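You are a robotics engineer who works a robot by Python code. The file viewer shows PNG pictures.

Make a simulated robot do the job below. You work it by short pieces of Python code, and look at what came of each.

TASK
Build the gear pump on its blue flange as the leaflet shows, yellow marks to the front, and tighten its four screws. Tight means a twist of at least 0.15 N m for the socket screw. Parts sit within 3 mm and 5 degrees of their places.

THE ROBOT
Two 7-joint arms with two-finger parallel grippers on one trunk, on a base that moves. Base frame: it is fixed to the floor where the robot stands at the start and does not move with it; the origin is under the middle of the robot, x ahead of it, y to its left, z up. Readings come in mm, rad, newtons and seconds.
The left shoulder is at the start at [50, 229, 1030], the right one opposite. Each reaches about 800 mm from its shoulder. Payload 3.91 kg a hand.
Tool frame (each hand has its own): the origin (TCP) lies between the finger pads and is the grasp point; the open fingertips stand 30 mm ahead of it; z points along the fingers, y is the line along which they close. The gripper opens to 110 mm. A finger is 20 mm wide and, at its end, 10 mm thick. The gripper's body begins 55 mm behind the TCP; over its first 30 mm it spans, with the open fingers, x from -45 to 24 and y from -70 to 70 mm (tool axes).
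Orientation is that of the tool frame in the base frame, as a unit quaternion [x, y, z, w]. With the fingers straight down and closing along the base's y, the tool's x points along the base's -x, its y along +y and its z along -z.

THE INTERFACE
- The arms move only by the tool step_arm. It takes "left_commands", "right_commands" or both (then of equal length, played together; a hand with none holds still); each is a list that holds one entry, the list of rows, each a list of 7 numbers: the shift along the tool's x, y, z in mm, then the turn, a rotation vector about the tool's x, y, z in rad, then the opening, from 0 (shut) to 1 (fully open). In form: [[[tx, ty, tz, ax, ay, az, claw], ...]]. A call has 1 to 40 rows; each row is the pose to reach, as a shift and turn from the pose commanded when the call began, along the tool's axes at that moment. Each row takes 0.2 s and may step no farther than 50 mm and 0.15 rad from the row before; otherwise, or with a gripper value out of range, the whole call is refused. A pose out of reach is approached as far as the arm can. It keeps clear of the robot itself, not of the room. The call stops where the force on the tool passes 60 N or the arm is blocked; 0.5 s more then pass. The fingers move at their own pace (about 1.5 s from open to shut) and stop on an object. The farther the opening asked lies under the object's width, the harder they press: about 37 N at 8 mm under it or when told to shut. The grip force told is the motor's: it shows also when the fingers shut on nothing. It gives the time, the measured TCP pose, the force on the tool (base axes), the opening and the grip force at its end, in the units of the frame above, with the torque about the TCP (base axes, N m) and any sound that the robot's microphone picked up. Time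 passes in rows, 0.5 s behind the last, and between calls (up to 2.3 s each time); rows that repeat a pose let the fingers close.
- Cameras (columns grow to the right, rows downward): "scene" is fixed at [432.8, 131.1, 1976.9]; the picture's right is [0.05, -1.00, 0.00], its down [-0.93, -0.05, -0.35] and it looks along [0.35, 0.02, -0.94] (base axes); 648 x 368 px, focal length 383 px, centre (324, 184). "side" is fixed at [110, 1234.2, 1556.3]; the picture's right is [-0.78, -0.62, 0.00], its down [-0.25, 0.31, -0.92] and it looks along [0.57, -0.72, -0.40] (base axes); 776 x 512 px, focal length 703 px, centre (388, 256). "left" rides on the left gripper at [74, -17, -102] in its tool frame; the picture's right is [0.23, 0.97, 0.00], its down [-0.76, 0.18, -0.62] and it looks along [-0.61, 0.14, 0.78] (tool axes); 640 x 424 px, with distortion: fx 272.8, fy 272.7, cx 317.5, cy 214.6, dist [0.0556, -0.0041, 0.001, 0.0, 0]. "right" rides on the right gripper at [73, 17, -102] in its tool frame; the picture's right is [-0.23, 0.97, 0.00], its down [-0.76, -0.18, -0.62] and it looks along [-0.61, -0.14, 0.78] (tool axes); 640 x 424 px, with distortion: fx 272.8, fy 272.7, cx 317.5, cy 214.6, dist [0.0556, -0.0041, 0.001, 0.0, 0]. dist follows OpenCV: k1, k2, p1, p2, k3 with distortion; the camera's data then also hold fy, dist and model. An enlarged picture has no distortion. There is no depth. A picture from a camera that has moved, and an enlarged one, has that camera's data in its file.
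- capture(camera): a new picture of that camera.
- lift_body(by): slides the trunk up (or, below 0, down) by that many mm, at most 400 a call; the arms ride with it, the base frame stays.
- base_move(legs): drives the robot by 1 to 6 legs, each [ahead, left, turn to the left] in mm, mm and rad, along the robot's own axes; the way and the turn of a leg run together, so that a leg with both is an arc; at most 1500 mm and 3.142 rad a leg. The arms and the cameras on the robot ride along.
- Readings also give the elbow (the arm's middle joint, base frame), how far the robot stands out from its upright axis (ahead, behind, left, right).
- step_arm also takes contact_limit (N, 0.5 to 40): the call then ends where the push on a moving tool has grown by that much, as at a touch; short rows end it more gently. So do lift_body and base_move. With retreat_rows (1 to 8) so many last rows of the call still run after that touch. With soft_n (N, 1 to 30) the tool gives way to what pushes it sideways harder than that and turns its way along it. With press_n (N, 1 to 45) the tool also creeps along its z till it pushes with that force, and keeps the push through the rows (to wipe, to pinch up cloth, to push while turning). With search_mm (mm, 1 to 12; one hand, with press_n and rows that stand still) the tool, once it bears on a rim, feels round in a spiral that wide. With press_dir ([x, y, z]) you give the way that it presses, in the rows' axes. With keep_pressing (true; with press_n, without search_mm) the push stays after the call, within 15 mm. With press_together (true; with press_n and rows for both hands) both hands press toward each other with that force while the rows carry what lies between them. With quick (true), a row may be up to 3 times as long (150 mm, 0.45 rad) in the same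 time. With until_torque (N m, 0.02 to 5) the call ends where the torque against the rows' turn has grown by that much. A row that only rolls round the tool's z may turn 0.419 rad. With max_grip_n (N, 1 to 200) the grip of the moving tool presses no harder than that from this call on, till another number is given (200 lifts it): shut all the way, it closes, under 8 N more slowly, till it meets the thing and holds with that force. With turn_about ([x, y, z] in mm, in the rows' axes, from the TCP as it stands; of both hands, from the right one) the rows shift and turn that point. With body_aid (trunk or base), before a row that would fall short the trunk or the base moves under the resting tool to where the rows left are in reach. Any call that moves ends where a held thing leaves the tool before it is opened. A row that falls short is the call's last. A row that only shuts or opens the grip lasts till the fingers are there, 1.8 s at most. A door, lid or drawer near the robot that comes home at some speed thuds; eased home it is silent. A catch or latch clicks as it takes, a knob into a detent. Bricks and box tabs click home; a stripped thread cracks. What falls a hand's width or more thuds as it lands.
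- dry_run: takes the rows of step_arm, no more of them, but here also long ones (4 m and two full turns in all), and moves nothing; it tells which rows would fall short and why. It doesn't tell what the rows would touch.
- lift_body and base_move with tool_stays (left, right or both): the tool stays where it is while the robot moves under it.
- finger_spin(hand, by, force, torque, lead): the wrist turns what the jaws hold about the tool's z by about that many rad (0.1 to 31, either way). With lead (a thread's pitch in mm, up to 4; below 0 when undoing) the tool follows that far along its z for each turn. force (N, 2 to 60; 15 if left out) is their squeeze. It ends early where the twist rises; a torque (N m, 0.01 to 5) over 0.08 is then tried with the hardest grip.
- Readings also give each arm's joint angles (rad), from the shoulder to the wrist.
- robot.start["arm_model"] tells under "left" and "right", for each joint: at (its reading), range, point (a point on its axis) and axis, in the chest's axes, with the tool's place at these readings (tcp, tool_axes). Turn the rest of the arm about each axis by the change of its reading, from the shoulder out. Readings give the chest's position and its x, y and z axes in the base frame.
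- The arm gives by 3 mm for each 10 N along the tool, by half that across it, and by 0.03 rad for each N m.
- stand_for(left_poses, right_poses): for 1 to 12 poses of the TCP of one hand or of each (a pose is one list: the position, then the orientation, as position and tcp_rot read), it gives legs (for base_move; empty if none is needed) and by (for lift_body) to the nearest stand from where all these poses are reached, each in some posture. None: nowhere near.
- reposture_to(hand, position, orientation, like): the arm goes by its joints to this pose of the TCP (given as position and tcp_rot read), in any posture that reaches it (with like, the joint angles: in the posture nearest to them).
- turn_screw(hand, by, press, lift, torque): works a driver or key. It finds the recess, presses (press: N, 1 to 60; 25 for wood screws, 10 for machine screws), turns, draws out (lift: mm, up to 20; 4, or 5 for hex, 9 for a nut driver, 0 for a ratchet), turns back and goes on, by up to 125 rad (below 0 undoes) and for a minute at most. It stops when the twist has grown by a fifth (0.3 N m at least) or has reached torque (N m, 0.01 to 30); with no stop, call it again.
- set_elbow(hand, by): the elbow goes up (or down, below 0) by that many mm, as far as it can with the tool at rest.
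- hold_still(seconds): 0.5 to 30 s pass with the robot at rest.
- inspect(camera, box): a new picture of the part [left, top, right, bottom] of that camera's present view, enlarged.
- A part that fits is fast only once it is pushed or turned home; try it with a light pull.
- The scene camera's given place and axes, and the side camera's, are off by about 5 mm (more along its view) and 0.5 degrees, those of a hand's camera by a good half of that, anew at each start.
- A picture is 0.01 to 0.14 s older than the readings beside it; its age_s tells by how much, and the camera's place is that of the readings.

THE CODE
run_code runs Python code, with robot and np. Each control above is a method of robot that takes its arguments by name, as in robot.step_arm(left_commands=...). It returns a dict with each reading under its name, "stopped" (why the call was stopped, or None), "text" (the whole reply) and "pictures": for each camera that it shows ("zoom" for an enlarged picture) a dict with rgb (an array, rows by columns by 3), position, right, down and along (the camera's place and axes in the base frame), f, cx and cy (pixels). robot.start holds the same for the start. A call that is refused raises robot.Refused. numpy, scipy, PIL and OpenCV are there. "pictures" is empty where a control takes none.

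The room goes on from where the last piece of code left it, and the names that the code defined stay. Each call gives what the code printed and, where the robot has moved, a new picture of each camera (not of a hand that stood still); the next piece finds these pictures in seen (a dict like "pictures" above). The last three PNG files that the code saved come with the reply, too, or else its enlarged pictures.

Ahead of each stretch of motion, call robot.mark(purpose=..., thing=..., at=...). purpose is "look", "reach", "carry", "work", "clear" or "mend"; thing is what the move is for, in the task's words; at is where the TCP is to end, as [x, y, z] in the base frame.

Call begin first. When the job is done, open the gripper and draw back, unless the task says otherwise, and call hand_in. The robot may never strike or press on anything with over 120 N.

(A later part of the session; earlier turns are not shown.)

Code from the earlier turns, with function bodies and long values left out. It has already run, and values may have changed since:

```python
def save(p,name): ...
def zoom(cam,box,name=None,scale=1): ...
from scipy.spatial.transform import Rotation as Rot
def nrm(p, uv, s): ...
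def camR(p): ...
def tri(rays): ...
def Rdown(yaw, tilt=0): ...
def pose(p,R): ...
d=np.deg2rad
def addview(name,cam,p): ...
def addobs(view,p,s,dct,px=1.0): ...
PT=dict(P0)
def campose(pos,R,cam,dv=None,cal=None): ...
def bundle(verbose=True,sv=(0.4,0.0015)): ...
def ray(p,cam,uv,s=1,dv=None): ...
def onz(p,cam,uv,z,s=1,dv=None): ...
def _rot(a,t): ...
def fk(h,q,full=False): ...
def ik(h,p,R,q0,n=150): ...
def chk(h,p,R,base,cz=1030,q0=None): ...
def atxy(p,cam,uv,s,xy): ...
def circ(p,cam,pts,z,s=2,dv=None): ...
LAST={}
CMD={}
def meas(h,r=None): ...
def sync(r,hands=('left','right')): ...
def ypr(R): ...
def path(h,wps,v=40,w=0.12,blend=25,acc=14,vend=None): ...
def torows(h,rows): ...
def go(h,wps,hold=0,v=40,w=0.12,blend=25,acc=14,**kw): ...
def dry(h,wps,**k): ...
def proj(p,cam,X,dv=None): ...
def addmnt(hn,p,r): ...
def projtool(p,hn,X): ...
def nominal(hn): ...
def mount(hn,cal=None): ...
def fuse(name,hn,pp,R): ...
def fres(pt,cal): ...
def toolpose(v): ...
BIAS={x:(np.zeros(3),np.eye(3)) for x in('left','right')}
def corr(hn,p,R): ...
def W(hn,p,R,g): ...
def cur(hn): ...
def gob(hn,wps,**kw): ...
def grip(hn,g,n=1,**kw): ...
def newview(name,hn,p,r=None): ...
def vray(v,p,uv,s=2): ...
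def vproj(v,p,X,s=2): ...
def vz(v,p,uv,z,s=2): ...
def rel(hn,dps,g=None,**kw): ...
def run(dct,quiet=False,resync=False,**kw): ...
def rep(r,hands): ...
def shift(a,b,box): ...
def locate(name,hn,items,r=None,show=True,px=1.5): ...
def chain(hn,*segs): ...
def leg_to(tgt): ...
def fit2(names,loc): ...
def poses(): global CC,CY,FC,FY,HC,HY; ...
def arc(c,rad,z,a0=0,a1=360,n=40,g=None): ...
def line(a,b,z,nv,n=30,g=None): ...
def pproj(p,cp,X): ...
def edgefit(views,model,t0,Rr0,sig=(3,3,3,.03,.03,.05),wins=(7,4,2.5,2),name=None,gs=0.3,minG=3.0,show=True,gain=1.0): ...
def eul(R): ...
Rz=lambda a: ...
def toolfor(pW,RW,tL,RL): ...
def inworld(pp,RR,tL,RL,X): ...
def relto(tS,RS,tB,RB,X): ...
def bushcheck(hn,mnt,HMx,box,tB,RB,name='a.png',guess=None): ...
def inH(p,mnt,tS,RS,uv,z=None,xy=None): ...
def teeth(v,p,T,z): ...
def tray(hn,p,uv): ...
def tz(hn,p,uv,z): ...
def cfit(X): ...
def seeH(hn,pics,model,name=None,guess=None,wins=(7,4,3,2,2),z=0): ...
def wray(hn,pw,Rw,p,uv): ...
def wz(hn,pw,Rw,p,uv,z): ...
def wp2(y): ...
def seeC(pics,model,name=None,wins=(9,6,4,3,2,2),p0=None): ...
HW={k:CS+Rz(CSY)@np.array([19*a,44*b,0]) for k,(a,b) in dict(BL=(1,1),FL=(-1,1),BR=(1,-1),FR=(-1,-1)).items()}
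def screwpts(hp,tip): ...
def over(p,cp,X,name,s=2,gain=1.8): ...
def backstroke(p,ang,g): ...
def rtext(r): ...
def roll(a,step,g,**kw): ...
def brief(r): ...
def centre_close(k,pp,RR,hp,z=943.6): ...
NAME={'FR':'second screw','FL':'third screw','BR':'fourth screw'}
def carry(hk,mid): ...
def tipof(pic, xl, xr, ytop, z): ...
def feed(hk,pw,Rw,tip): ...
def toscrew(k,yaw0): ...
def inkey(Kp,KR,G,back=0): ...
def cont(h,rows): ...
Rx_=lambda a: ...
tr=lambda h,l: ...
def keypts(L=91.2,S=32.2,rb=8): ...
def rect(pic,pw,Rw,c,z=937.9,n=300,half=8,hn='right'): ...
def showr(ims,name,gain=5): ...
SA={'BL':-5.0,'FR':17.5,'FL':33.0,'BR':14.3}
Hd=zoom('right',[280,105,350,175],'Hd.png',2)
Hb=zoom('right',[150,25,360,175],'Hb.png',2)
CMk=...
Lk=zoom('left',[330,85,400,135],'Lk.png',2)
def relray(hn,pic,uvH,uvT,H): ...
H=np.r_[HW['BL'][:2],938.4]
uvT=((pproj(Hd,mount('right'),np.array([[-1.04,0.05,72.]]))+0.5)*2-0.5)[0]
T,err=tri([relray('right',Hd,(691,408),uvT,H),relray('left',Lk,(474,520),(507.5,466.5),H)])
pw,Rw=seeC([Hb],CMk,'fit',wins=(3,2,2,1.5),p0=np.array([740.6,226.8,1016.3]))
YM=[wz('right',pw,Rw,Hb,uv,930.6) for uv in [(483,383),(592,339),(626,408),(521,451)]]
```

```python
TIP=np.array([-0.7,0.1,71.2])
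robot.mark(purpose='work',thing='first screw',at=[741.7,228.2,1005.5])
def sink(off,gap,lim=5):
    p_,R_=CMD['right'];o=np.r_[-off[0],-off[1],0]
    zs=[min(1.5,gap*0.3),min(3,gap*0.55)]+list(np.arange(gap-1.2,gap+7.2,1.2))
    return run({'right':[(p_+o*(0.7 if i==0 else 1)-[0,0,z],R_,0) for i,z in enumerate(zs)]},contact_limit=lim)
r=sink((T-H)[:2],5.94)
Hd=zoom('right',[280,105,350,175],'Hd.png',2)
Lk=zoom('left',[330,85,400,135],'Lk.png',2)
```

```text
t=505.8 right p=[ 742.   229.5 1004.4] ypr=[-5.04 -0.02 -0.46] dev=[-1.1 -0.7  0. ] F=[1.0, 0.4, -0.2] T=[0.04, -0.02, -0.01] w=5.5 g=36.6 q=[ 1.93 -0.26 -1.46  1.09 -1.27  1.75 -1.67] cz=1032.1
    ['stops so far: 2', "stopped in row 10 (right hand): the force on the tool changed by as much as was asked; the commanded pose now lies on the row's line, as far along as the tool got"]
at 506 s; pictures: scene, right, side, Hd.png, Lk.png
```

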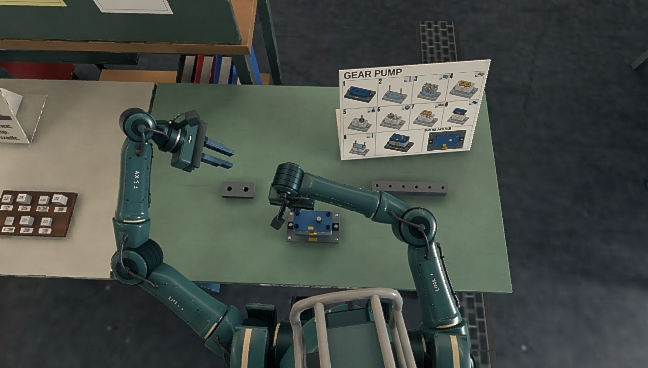

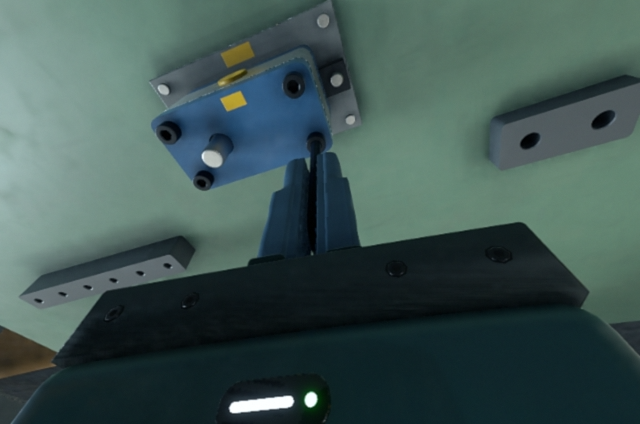

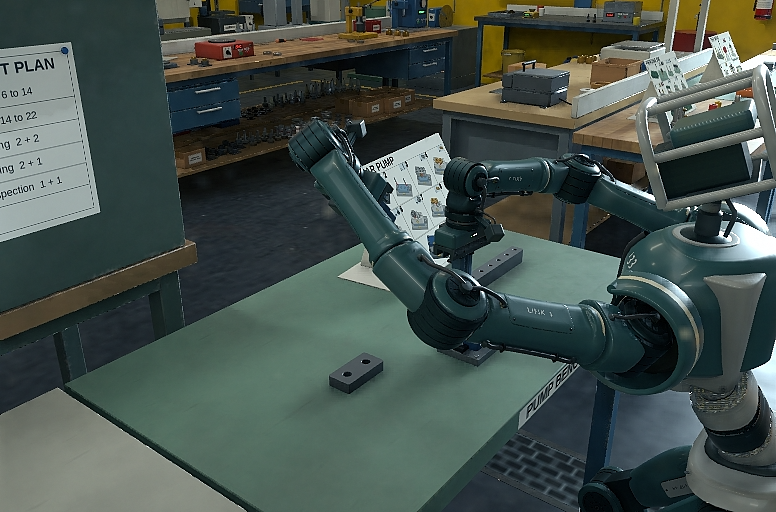

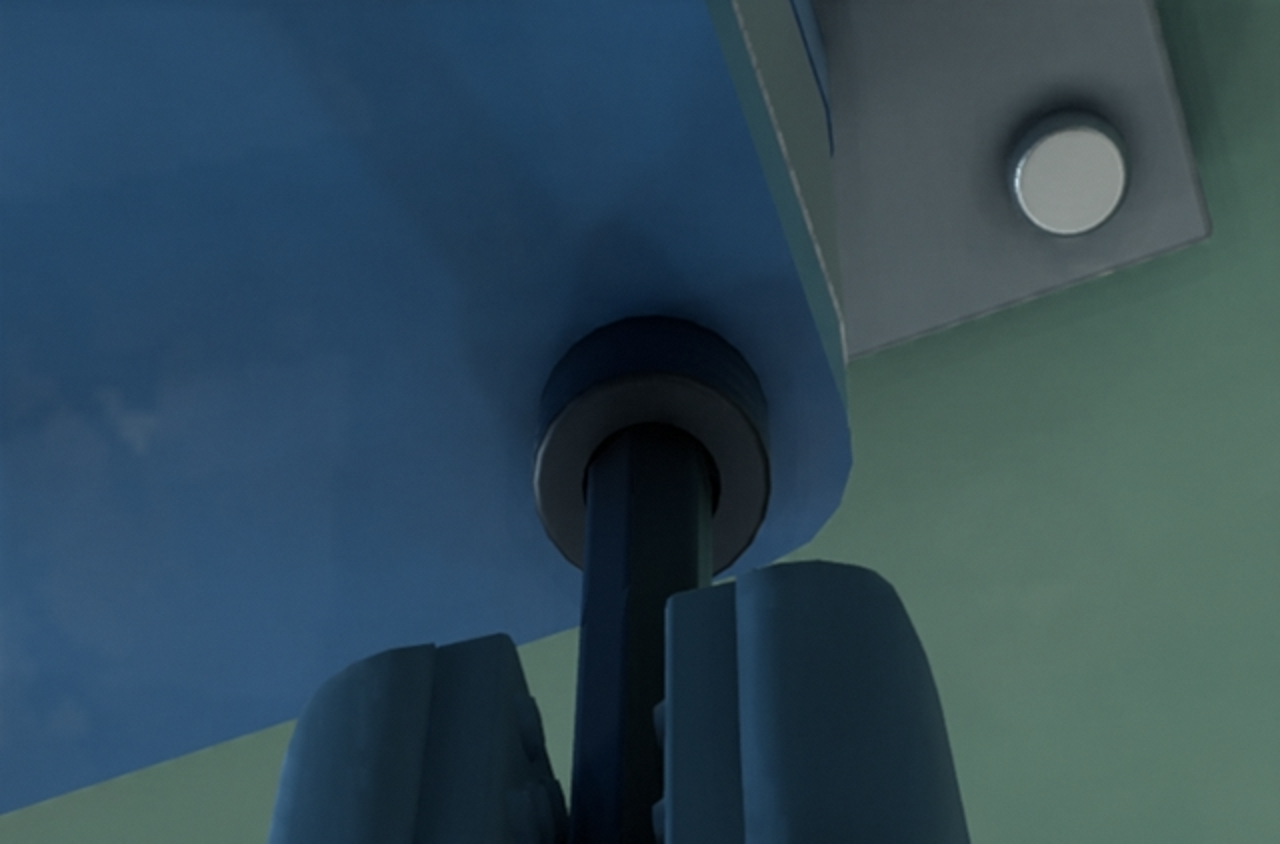

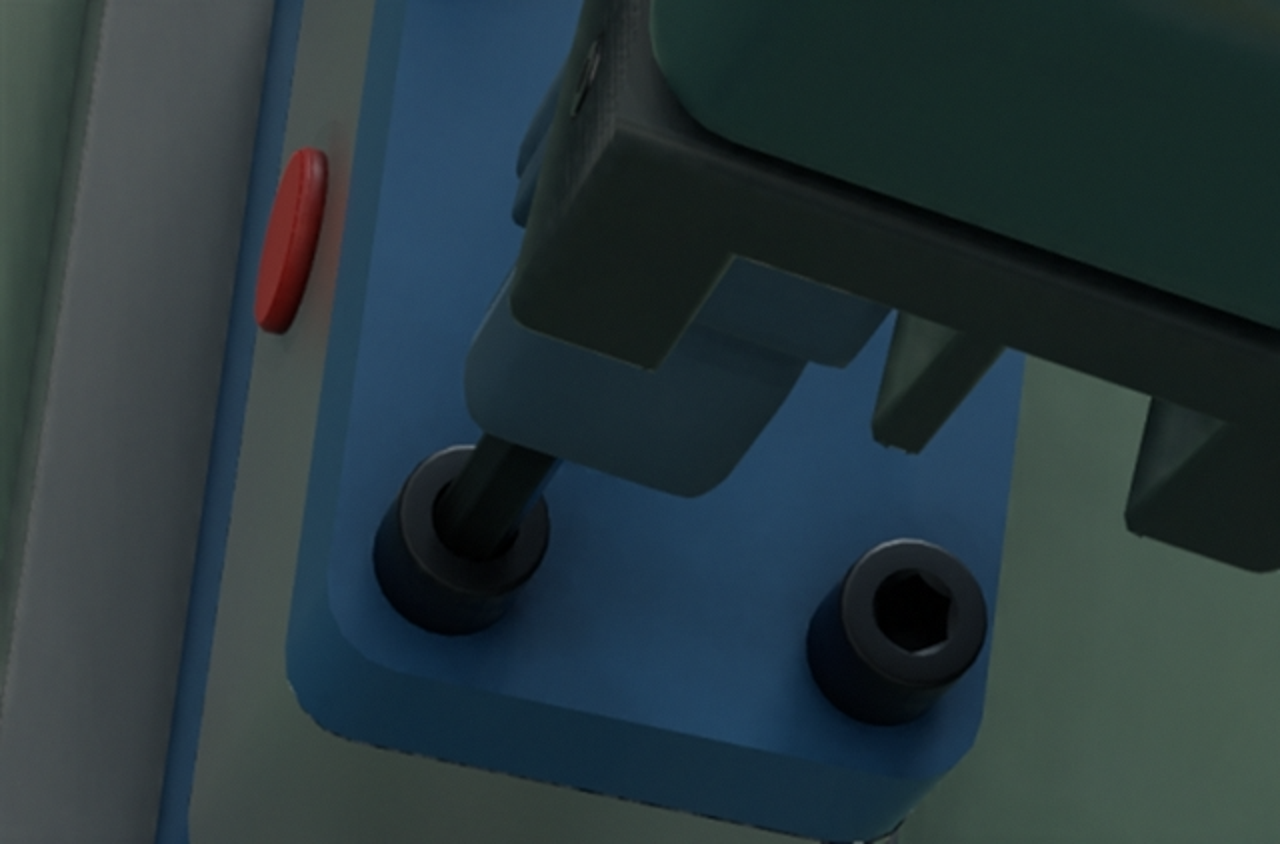

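```python
def twist(amax,step,tq,lead=0.0):
    n=int(np.ceil(amax/step));p_,R_=CMD['right'];yA=ypr(meas('right')[1])[0]
    rows=[[0,0,lead*step*(i+1)/(2*np.pi),0,0,step*(i+1),0.0] for i in range(n)]
    r=robot.step_arm(right_commands=[rows],until_torque=tq,turn_about=TIP.tolist());LAST['r']=r
    pm,Rm=meas('right');a=(d(yA-ypr(Rm)[0])+0.3)%(2*np.pi)-0.3
    Rn=R_@Rz(a);CMD['right']=(p_+R_@(TIP+[0,0,lead*a/(2*np.pi)])-Rn@TIP,Rn)
    print('turned',round(a,3));rtext(r);return r
r=twist(1.2,0.04,0.28)
Hd=zoom('right',[265,105,365,255],'Hd.png',2)
Lk=zoom('left',[330,85,400,135],'Lk.png',2)
```

```text
turned 0.171
t: 507.4
right_position: [741.9, 229.3, 1004.5]
right_tcp_rot: [0.129, 0.992, -0.002, 0.001]
right_wrist_force: [0.3, 0.0, 0.5]
right_ft_torque: [0.02, -0.02, 0.04]
right_gripper_width: 5.5
right_finger_force: 37.3
right_joint angles: [1.932, -0.257, -1.466, 1.089, -1.26, 1.742, -1.504]
right_elbow: [664.1, -55.2, 1140.1]
right joints allow a turn about the tool's z of: [4.712, -1.396]
stops so far: 2
stopped in row 6 (right hand): the torque grew by the amount asked; the commanded pose is now the measured one
at 507 s; pictures: scene, right, side, Hd.png, Lk.png
```

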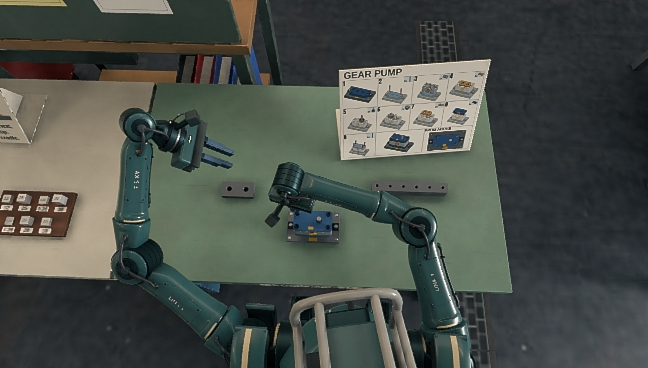

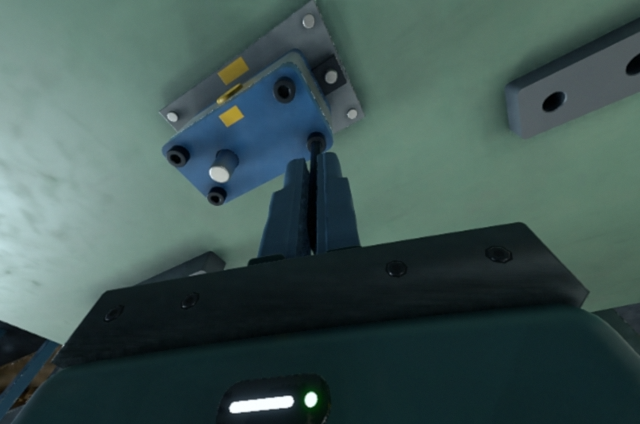

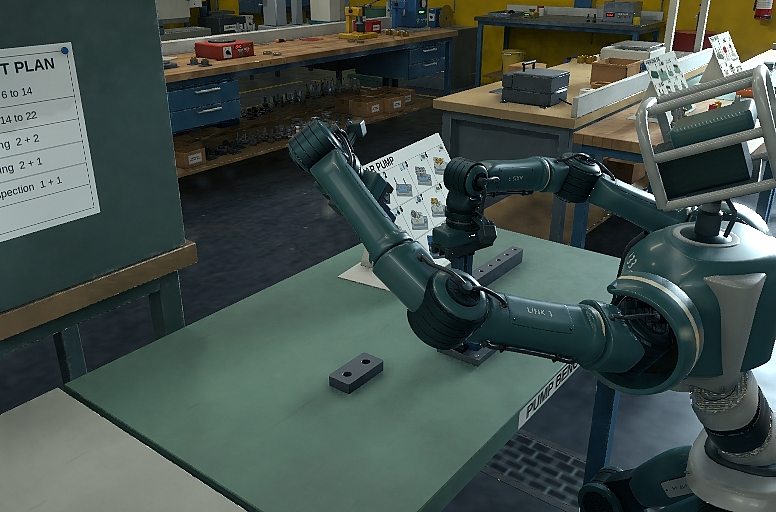

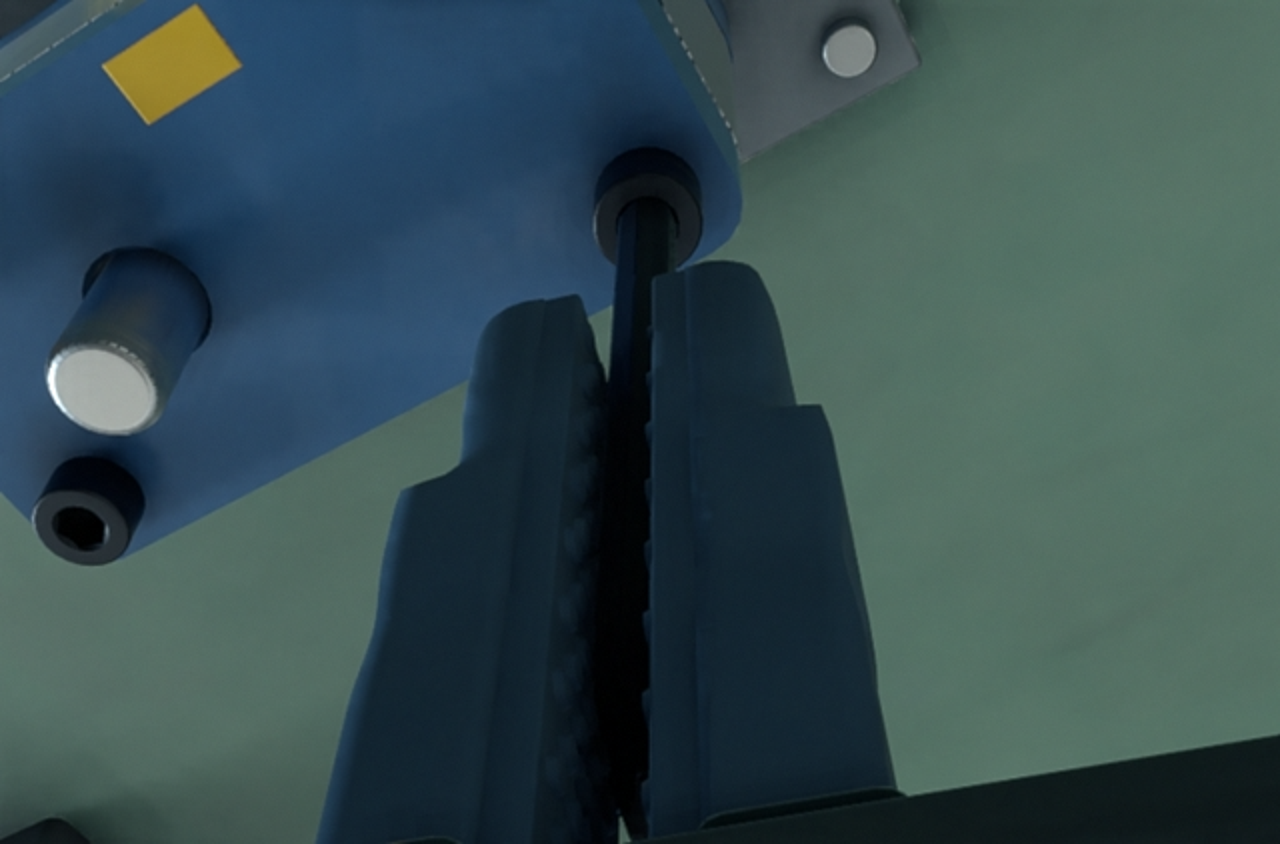

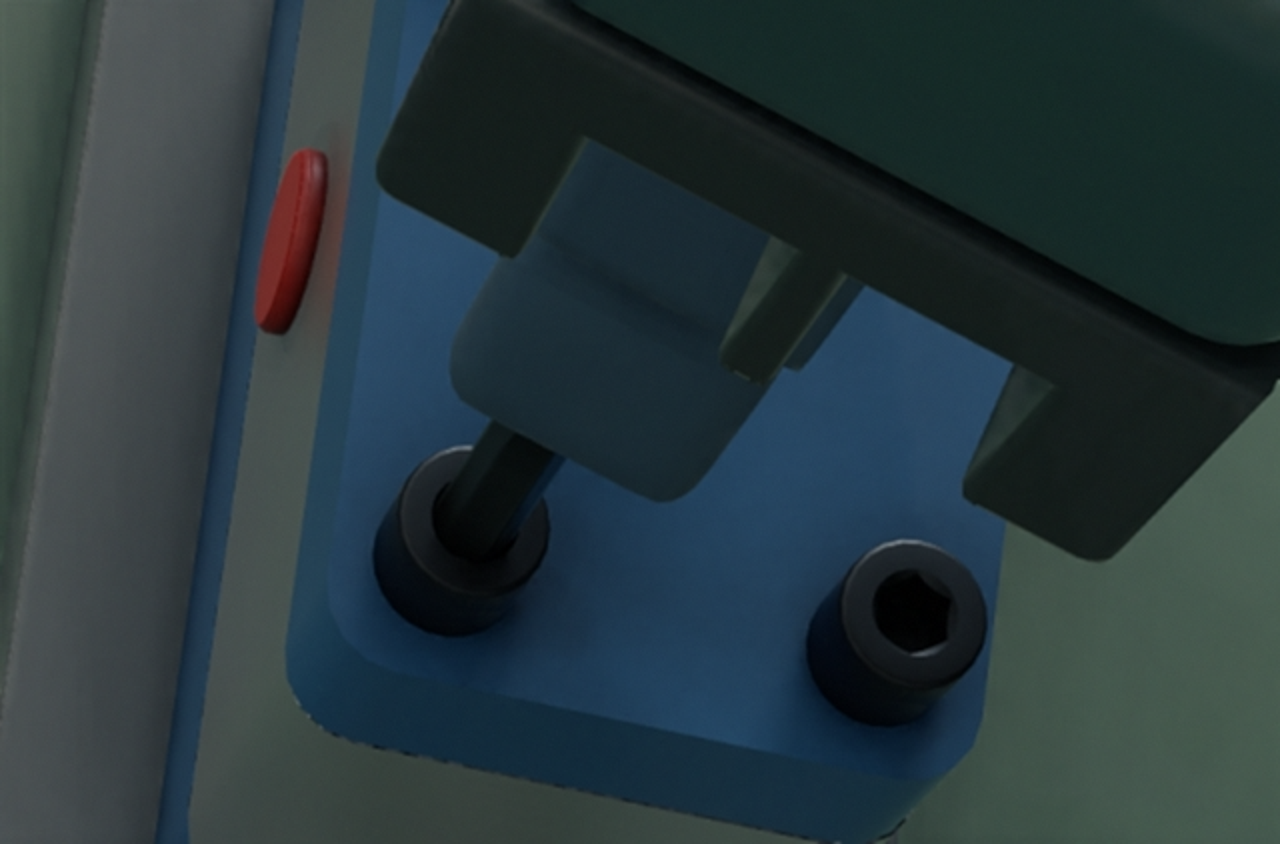

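```python
sync(LAST['r'],('right',)); BIAS['right']=(np.zeros(3),np.eye(3))
def lean(tq=0.24,step=0.015,nmax=8):
    for i in range(nmax):
        r=robot.step_arm(right_commands=[[[0,0,0,0,0,step,0.0]]],turn_about=TIP.tolist());LAST['r']=r
        p_,R_=CMD['right'];Rn=R_@Rz(step);CMD['right']=(p_+R_@TIP-Rn@TIP,Rn);brief(r)
        if r['right_ft_torque'][2]>=tq or r['stopped']: break
    r=robot.hold_still(seconds=0.5);LAST['r']=r;brief(r);return r
r=lean()
Hd=zoom('right',[265,105,365,255],'Hd.png',2)
```

```text
507.8 [741.9, 229.3, 1004.5] yaw [-15.4  -0.   -0.2] F [-0.1, -0.8, 0.3] T [-0.02, -0.02, 0.21] w 5.5 37.0 q7 -1.496 None
508.2 [741.9, 229.3, 1004.5] yaw [-15.7   0.2  -0.3] F [0.2, 0.0, 0.6] T [-0.02, 0.0, 0.33] w 5.5 37.3 q7 -1.489 None
508.7 [741.9, 229.4, 1004.5] yaw [-15.9   0.2  -0.3] F [-0.5, 0.5, 0.3] T [-0.02, -0.01, 0.28] w 5.5 36.7 q7 -1.487 None
at 509 s; pictures: scene, side, Hd.png
```

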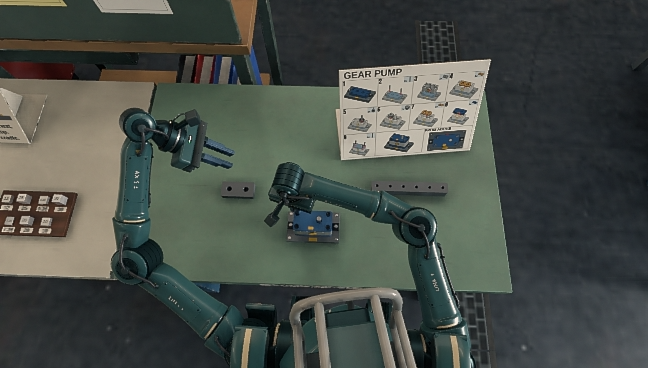

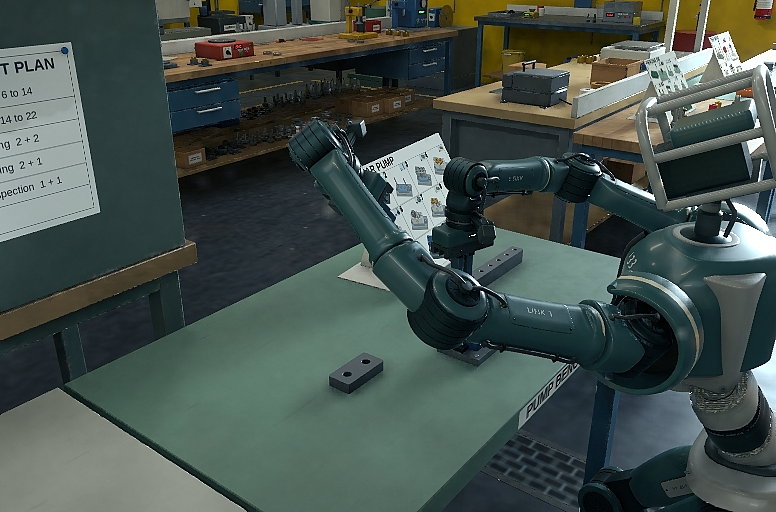

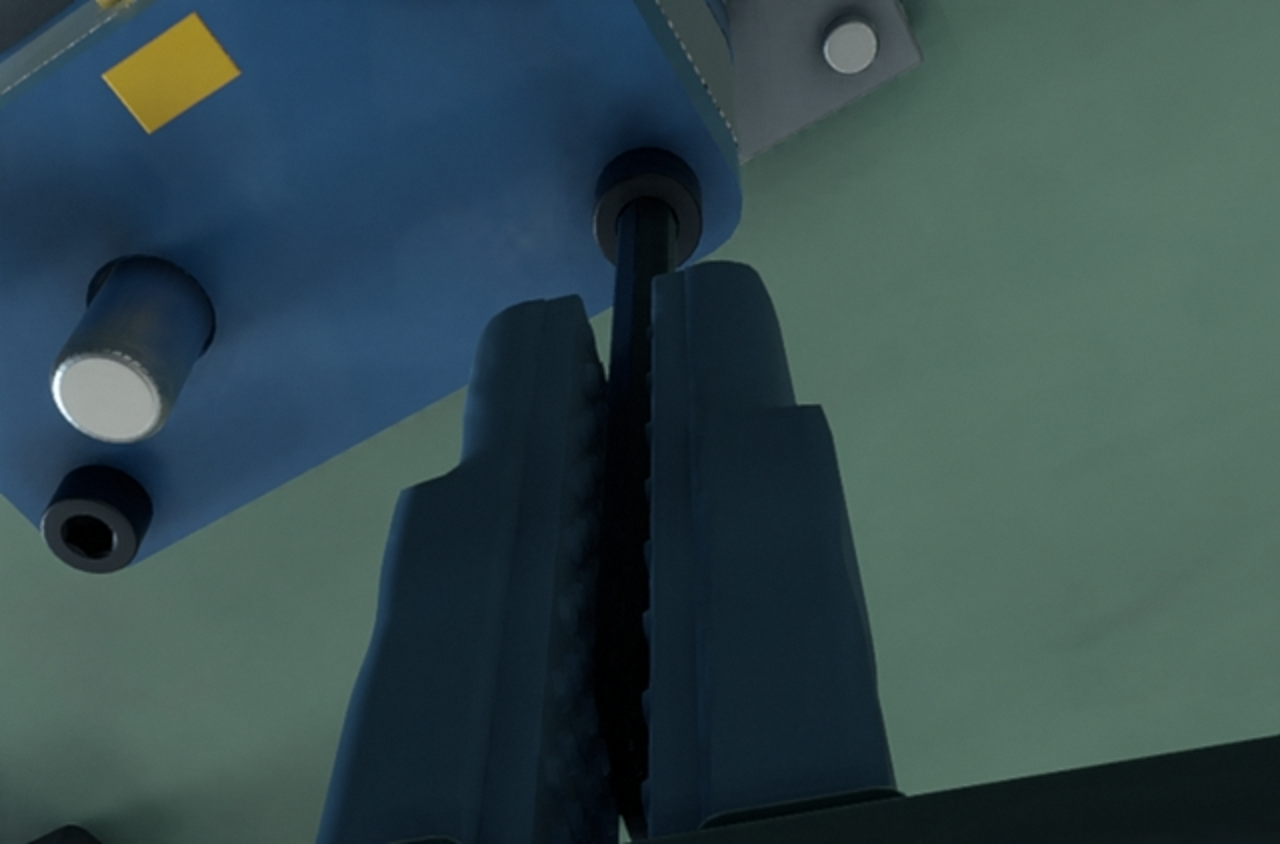

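```python
for k,dz in (('BL',0),('FR',0.2),('FL',0.45),('BR',0.2)): PT['H'+k]=np.r_[HW[k][:2],938.4+dz]
NAME['BL']='first screw'
def nextsock(hk,zc=1036):
    p_,R_=CMD['right'];Re=R_@Rz(-0.07);Rt=Rdown(d(SA[hk]));t=PT['H'+hk]+[0,0,5.0]-Rt@TIP
    robot.mark(purpose='carry',thing='hex key',at=t.tolist())
    dv=(t-p_)*[1,1,0];dv/=np.linalg.norm(dv)
    rows=[(p_,Re,0),(p_+[0,0,3],Re,0),(p_+[0,0,8],Re,0)]
    sv=CMD['right'];CMD['right']=rows[-1][:2]
    Rm=lambda u:Re@Rot.from_rotvec(u*Rot.from_matrix(Re.T@Rt).as_rotvec()).as_matrix()
    ya=ypr(Re)[0];yb=SA[hk];ya=ya-360 if ya>70 else ya
    Y=lambda u:Rdown(d(ya+(yb-ya)*u))
    rows+=chain('right',([(np.r_[p_[:2]+6*dv[:2],zc],Y(0.12),0),(np.r_[(p_[:2]+t[:2])/2,zc+3],Y(0.52),0),(np.r_[t[:2]-6*dv[:2],zc-2],Y(0.92),0),(t,Y(1),0)],dict(v=22,w=0.145,acc=9,blend=8)))
    CMD['right']=sv
    print([(p+R@TIP).round(0).tolist() for p,R,g in rows])
    tx=robot.dry_run(right_commands=[cont('right',rows)])['text'];print(tx)
    if 'every row' in tx: return run({'right':rows})
r=nextsock('FR')
Hd=zoom('right',[280,105,350,175],'Hd.png',2)
Hb=zoom('right',[280,70,490,230],'Hb.png',2)
Lk=zoom('left',[335,40,425,135],'Lk.png',2)
```

```text
[[743.0, 229.0, 933.0], [743.0, 229.0, 936.0], [743.0, 229.0, 941.0], [742.0, 227.0, 950.0], [739.0, 221.0, 964.0], [731.0, 201.0, 967.0], [723.0, 181.0, 967.0], [715.0, 161.0, 965.0], [709.0, 146.0, 960.0], [707.0, 141.0, 950.0], [706.0, 139.0, 944.0]]
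every row is in reach
t=511.1 right p=[ 703.5  139.3 1014.7] ypr=[17.36  0.21  0.15] dev=[-2.1  0.2 -0.1] F=[-1.0, 0.3, 0.0] T=[0.01, -0.01, 0.01] w=5.5 g=36.9 q=[ 1.94  0.07 -1.42  1.57 -1.2   1.74 -1.9 ] cz=1032.0
    ['stops so far: 2']
at 511 s; pictures: scene, right, side, Hd.png, Hb.png, Lk.png
```

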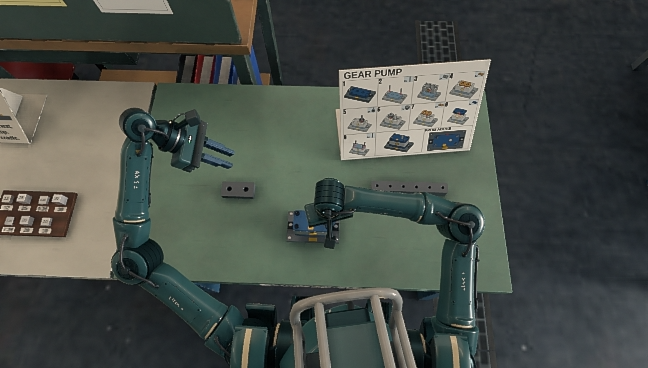

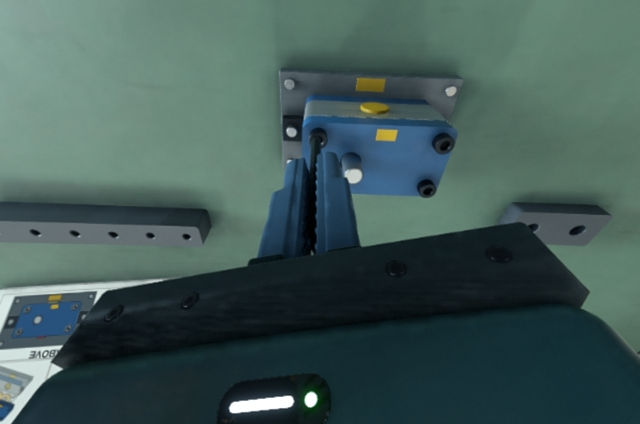

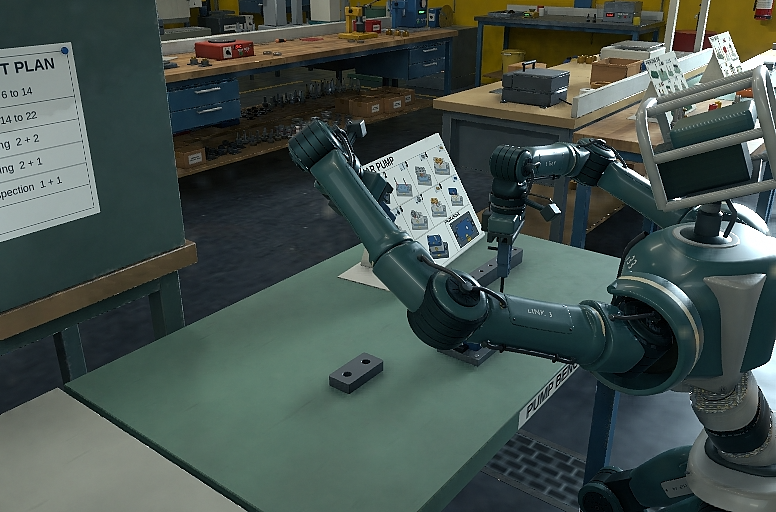

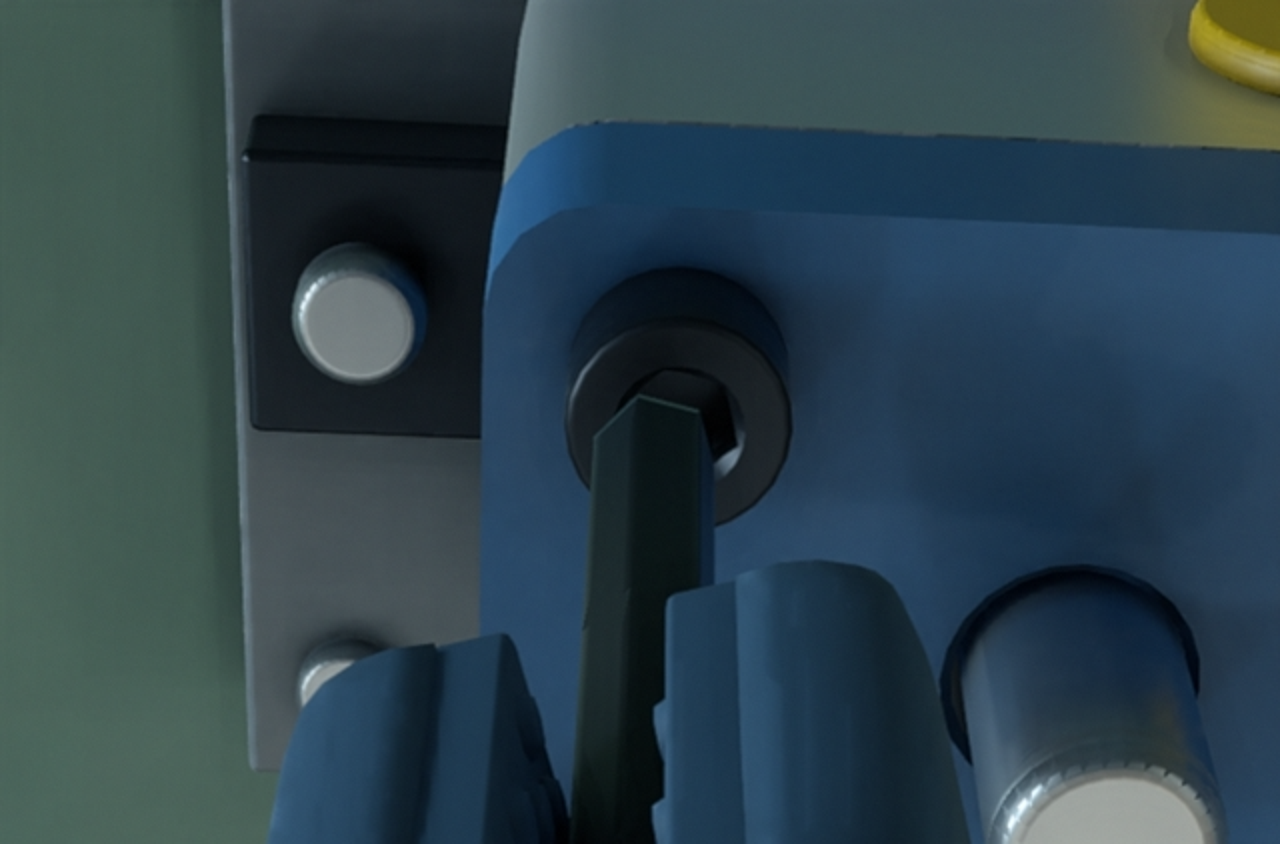

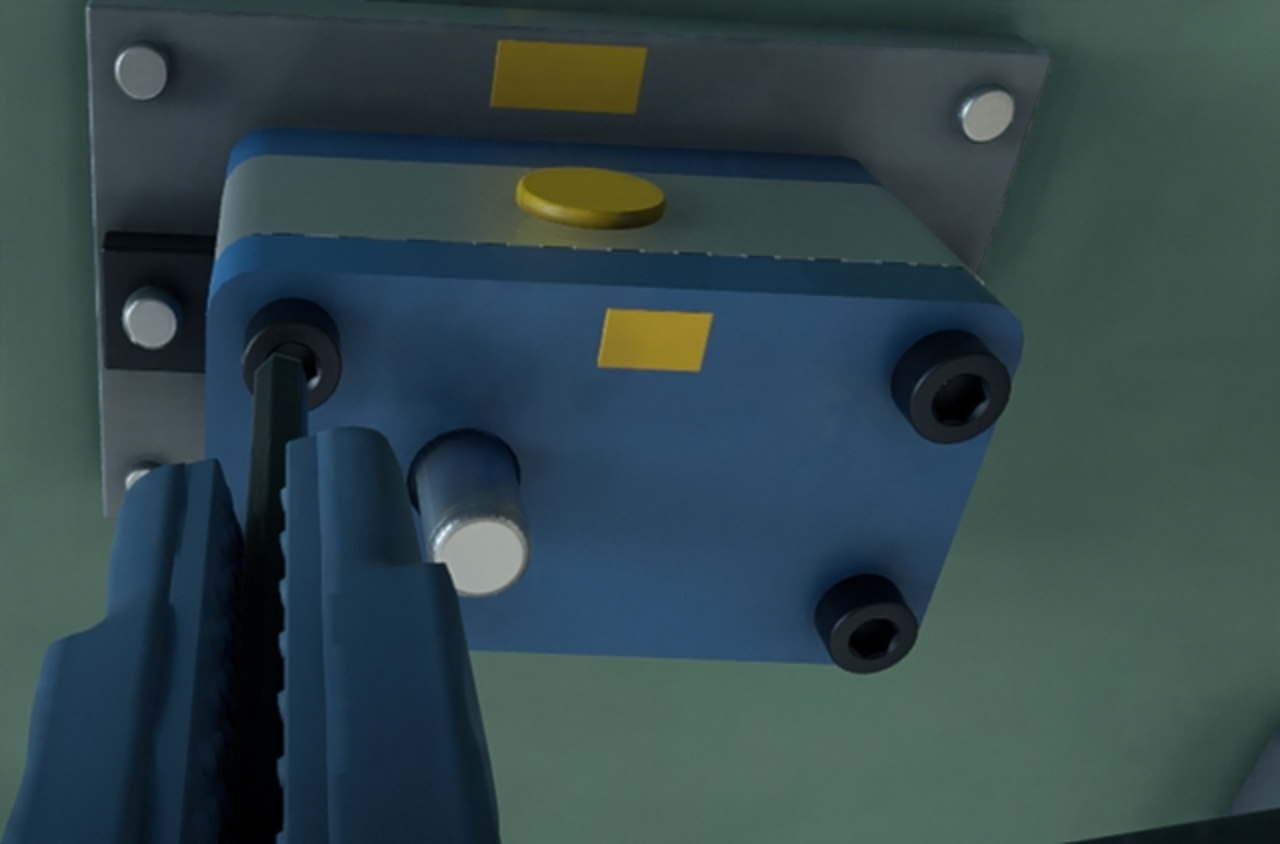

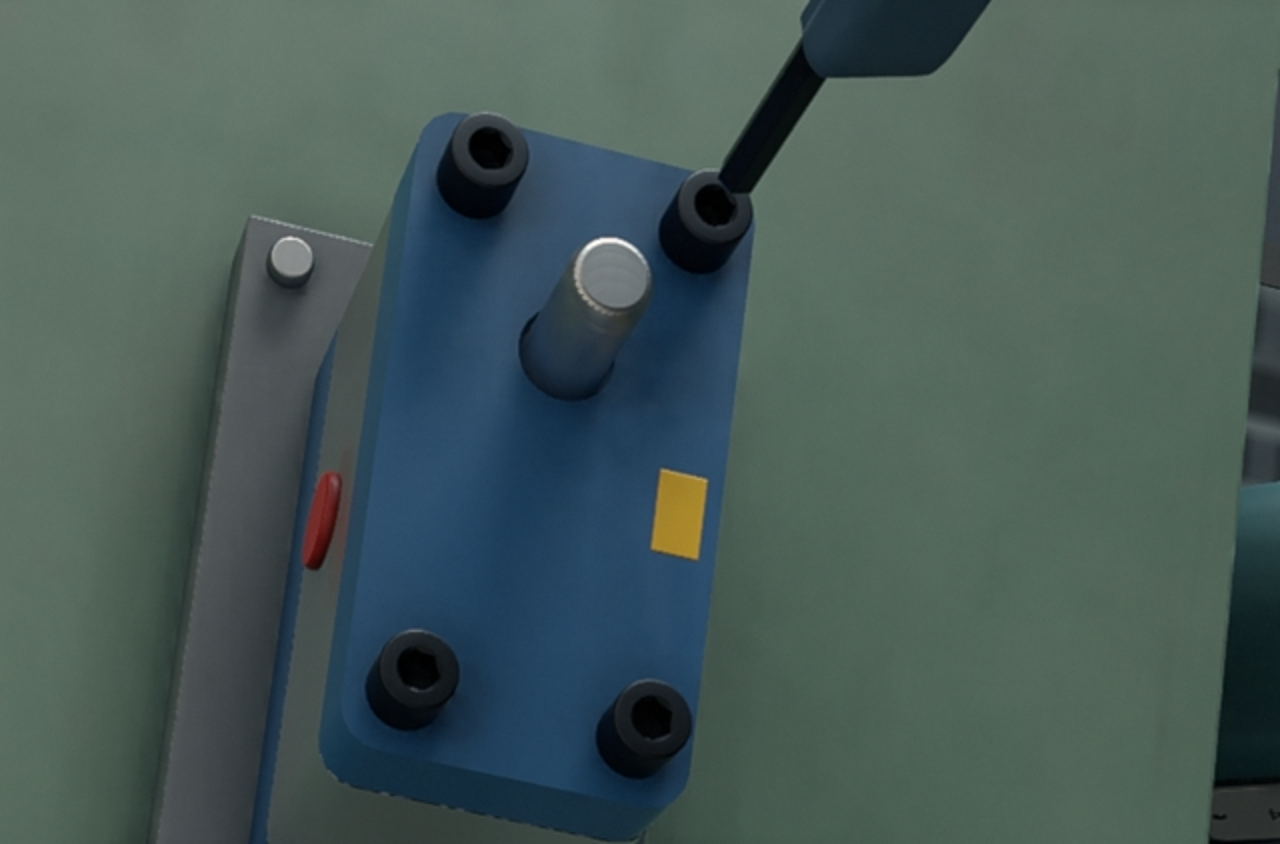

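```python
Lk=zoom('left',[365,42,425,82],'Lk.png',2)
pp,RR=locate('R14','right',[(Hd,{'HFR':(679,425)}),(Hb,{'HFL':(960,399),'HBL':(873,638)})])
H=PT['HFR'];print('one view',pp+RR@TIP-H, 'BL socket');showr([rect(Hb,pp,RR,HW['BL'],z=937.9)],'socks.png')
```

```text
R14 tool [ 705.03  137.58 1015.05] [17.35  0.12  0.06] dv [ 0.59 -1.15 -0.27] [-0.06 -0.02  0.03] res px {'HFR': [-0.1, 0.5], 'HFL': [-0.8, -0.9], 'HBL': [0.1, -0.1]}
one view [-0.711 -1.541  5.245] BL socket
at 511 s; pictures: Lk.png, socks.png
```

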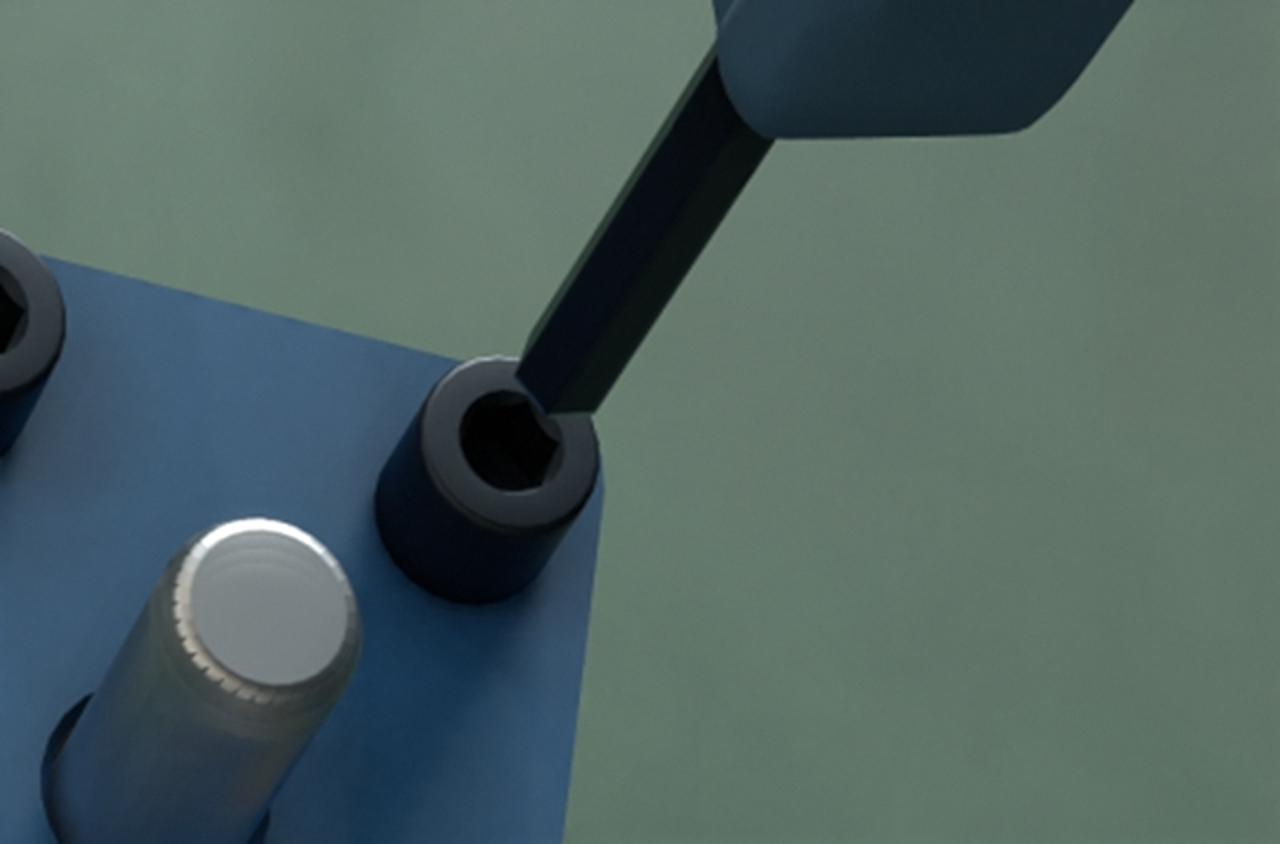

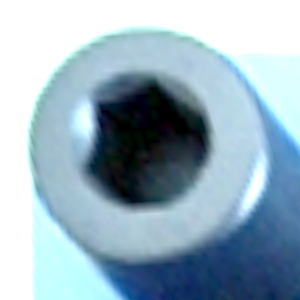

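```python
T,err=tri([relray('right',Hd,(679,425),(654.6,451.7),H),relray('left',Lk,(511,440),(561.5,374),H)]);print(T-H,err)
off=(T-H+pp+RR@TIP-H)/2
robot.mark(purpose='work',thing='second screw',at=[705.6,139.3,1004.7])
z0=meas('right')[0][2]
r=sink(off[:2],off[2]);print('depth',z0-meas('right')[0][2]-off[2])
Hd=zoom('right',[280,105,350,175],'Hd.png',2)
Lk=zoom('left',[365,42,425,82],'Lk.png',2)
```

```text
[-0.877 -1.314  5.659] [np.float64(0.16182710169480033), np.float64(0.16182710169483464)]
t=513.2 right p=[ 704.6  140.  1005.6] ypr=[17.25  0.23  0.03] dev=[-1.8 -0.6  2.3] F=[0.6, -0.9, 3.9] T=[-0.1, -0.01, 0.02] w=5.5 g=36.8 q=[ 1.92  0.07 -1.43  1.57 -1.21  1.72 -1.89] cz=1032.1
    ['stops so far: 2']
depth 3.6477050847525447
at 513 s; pictures: scene, right, side, Hd.png, Lk.png
```

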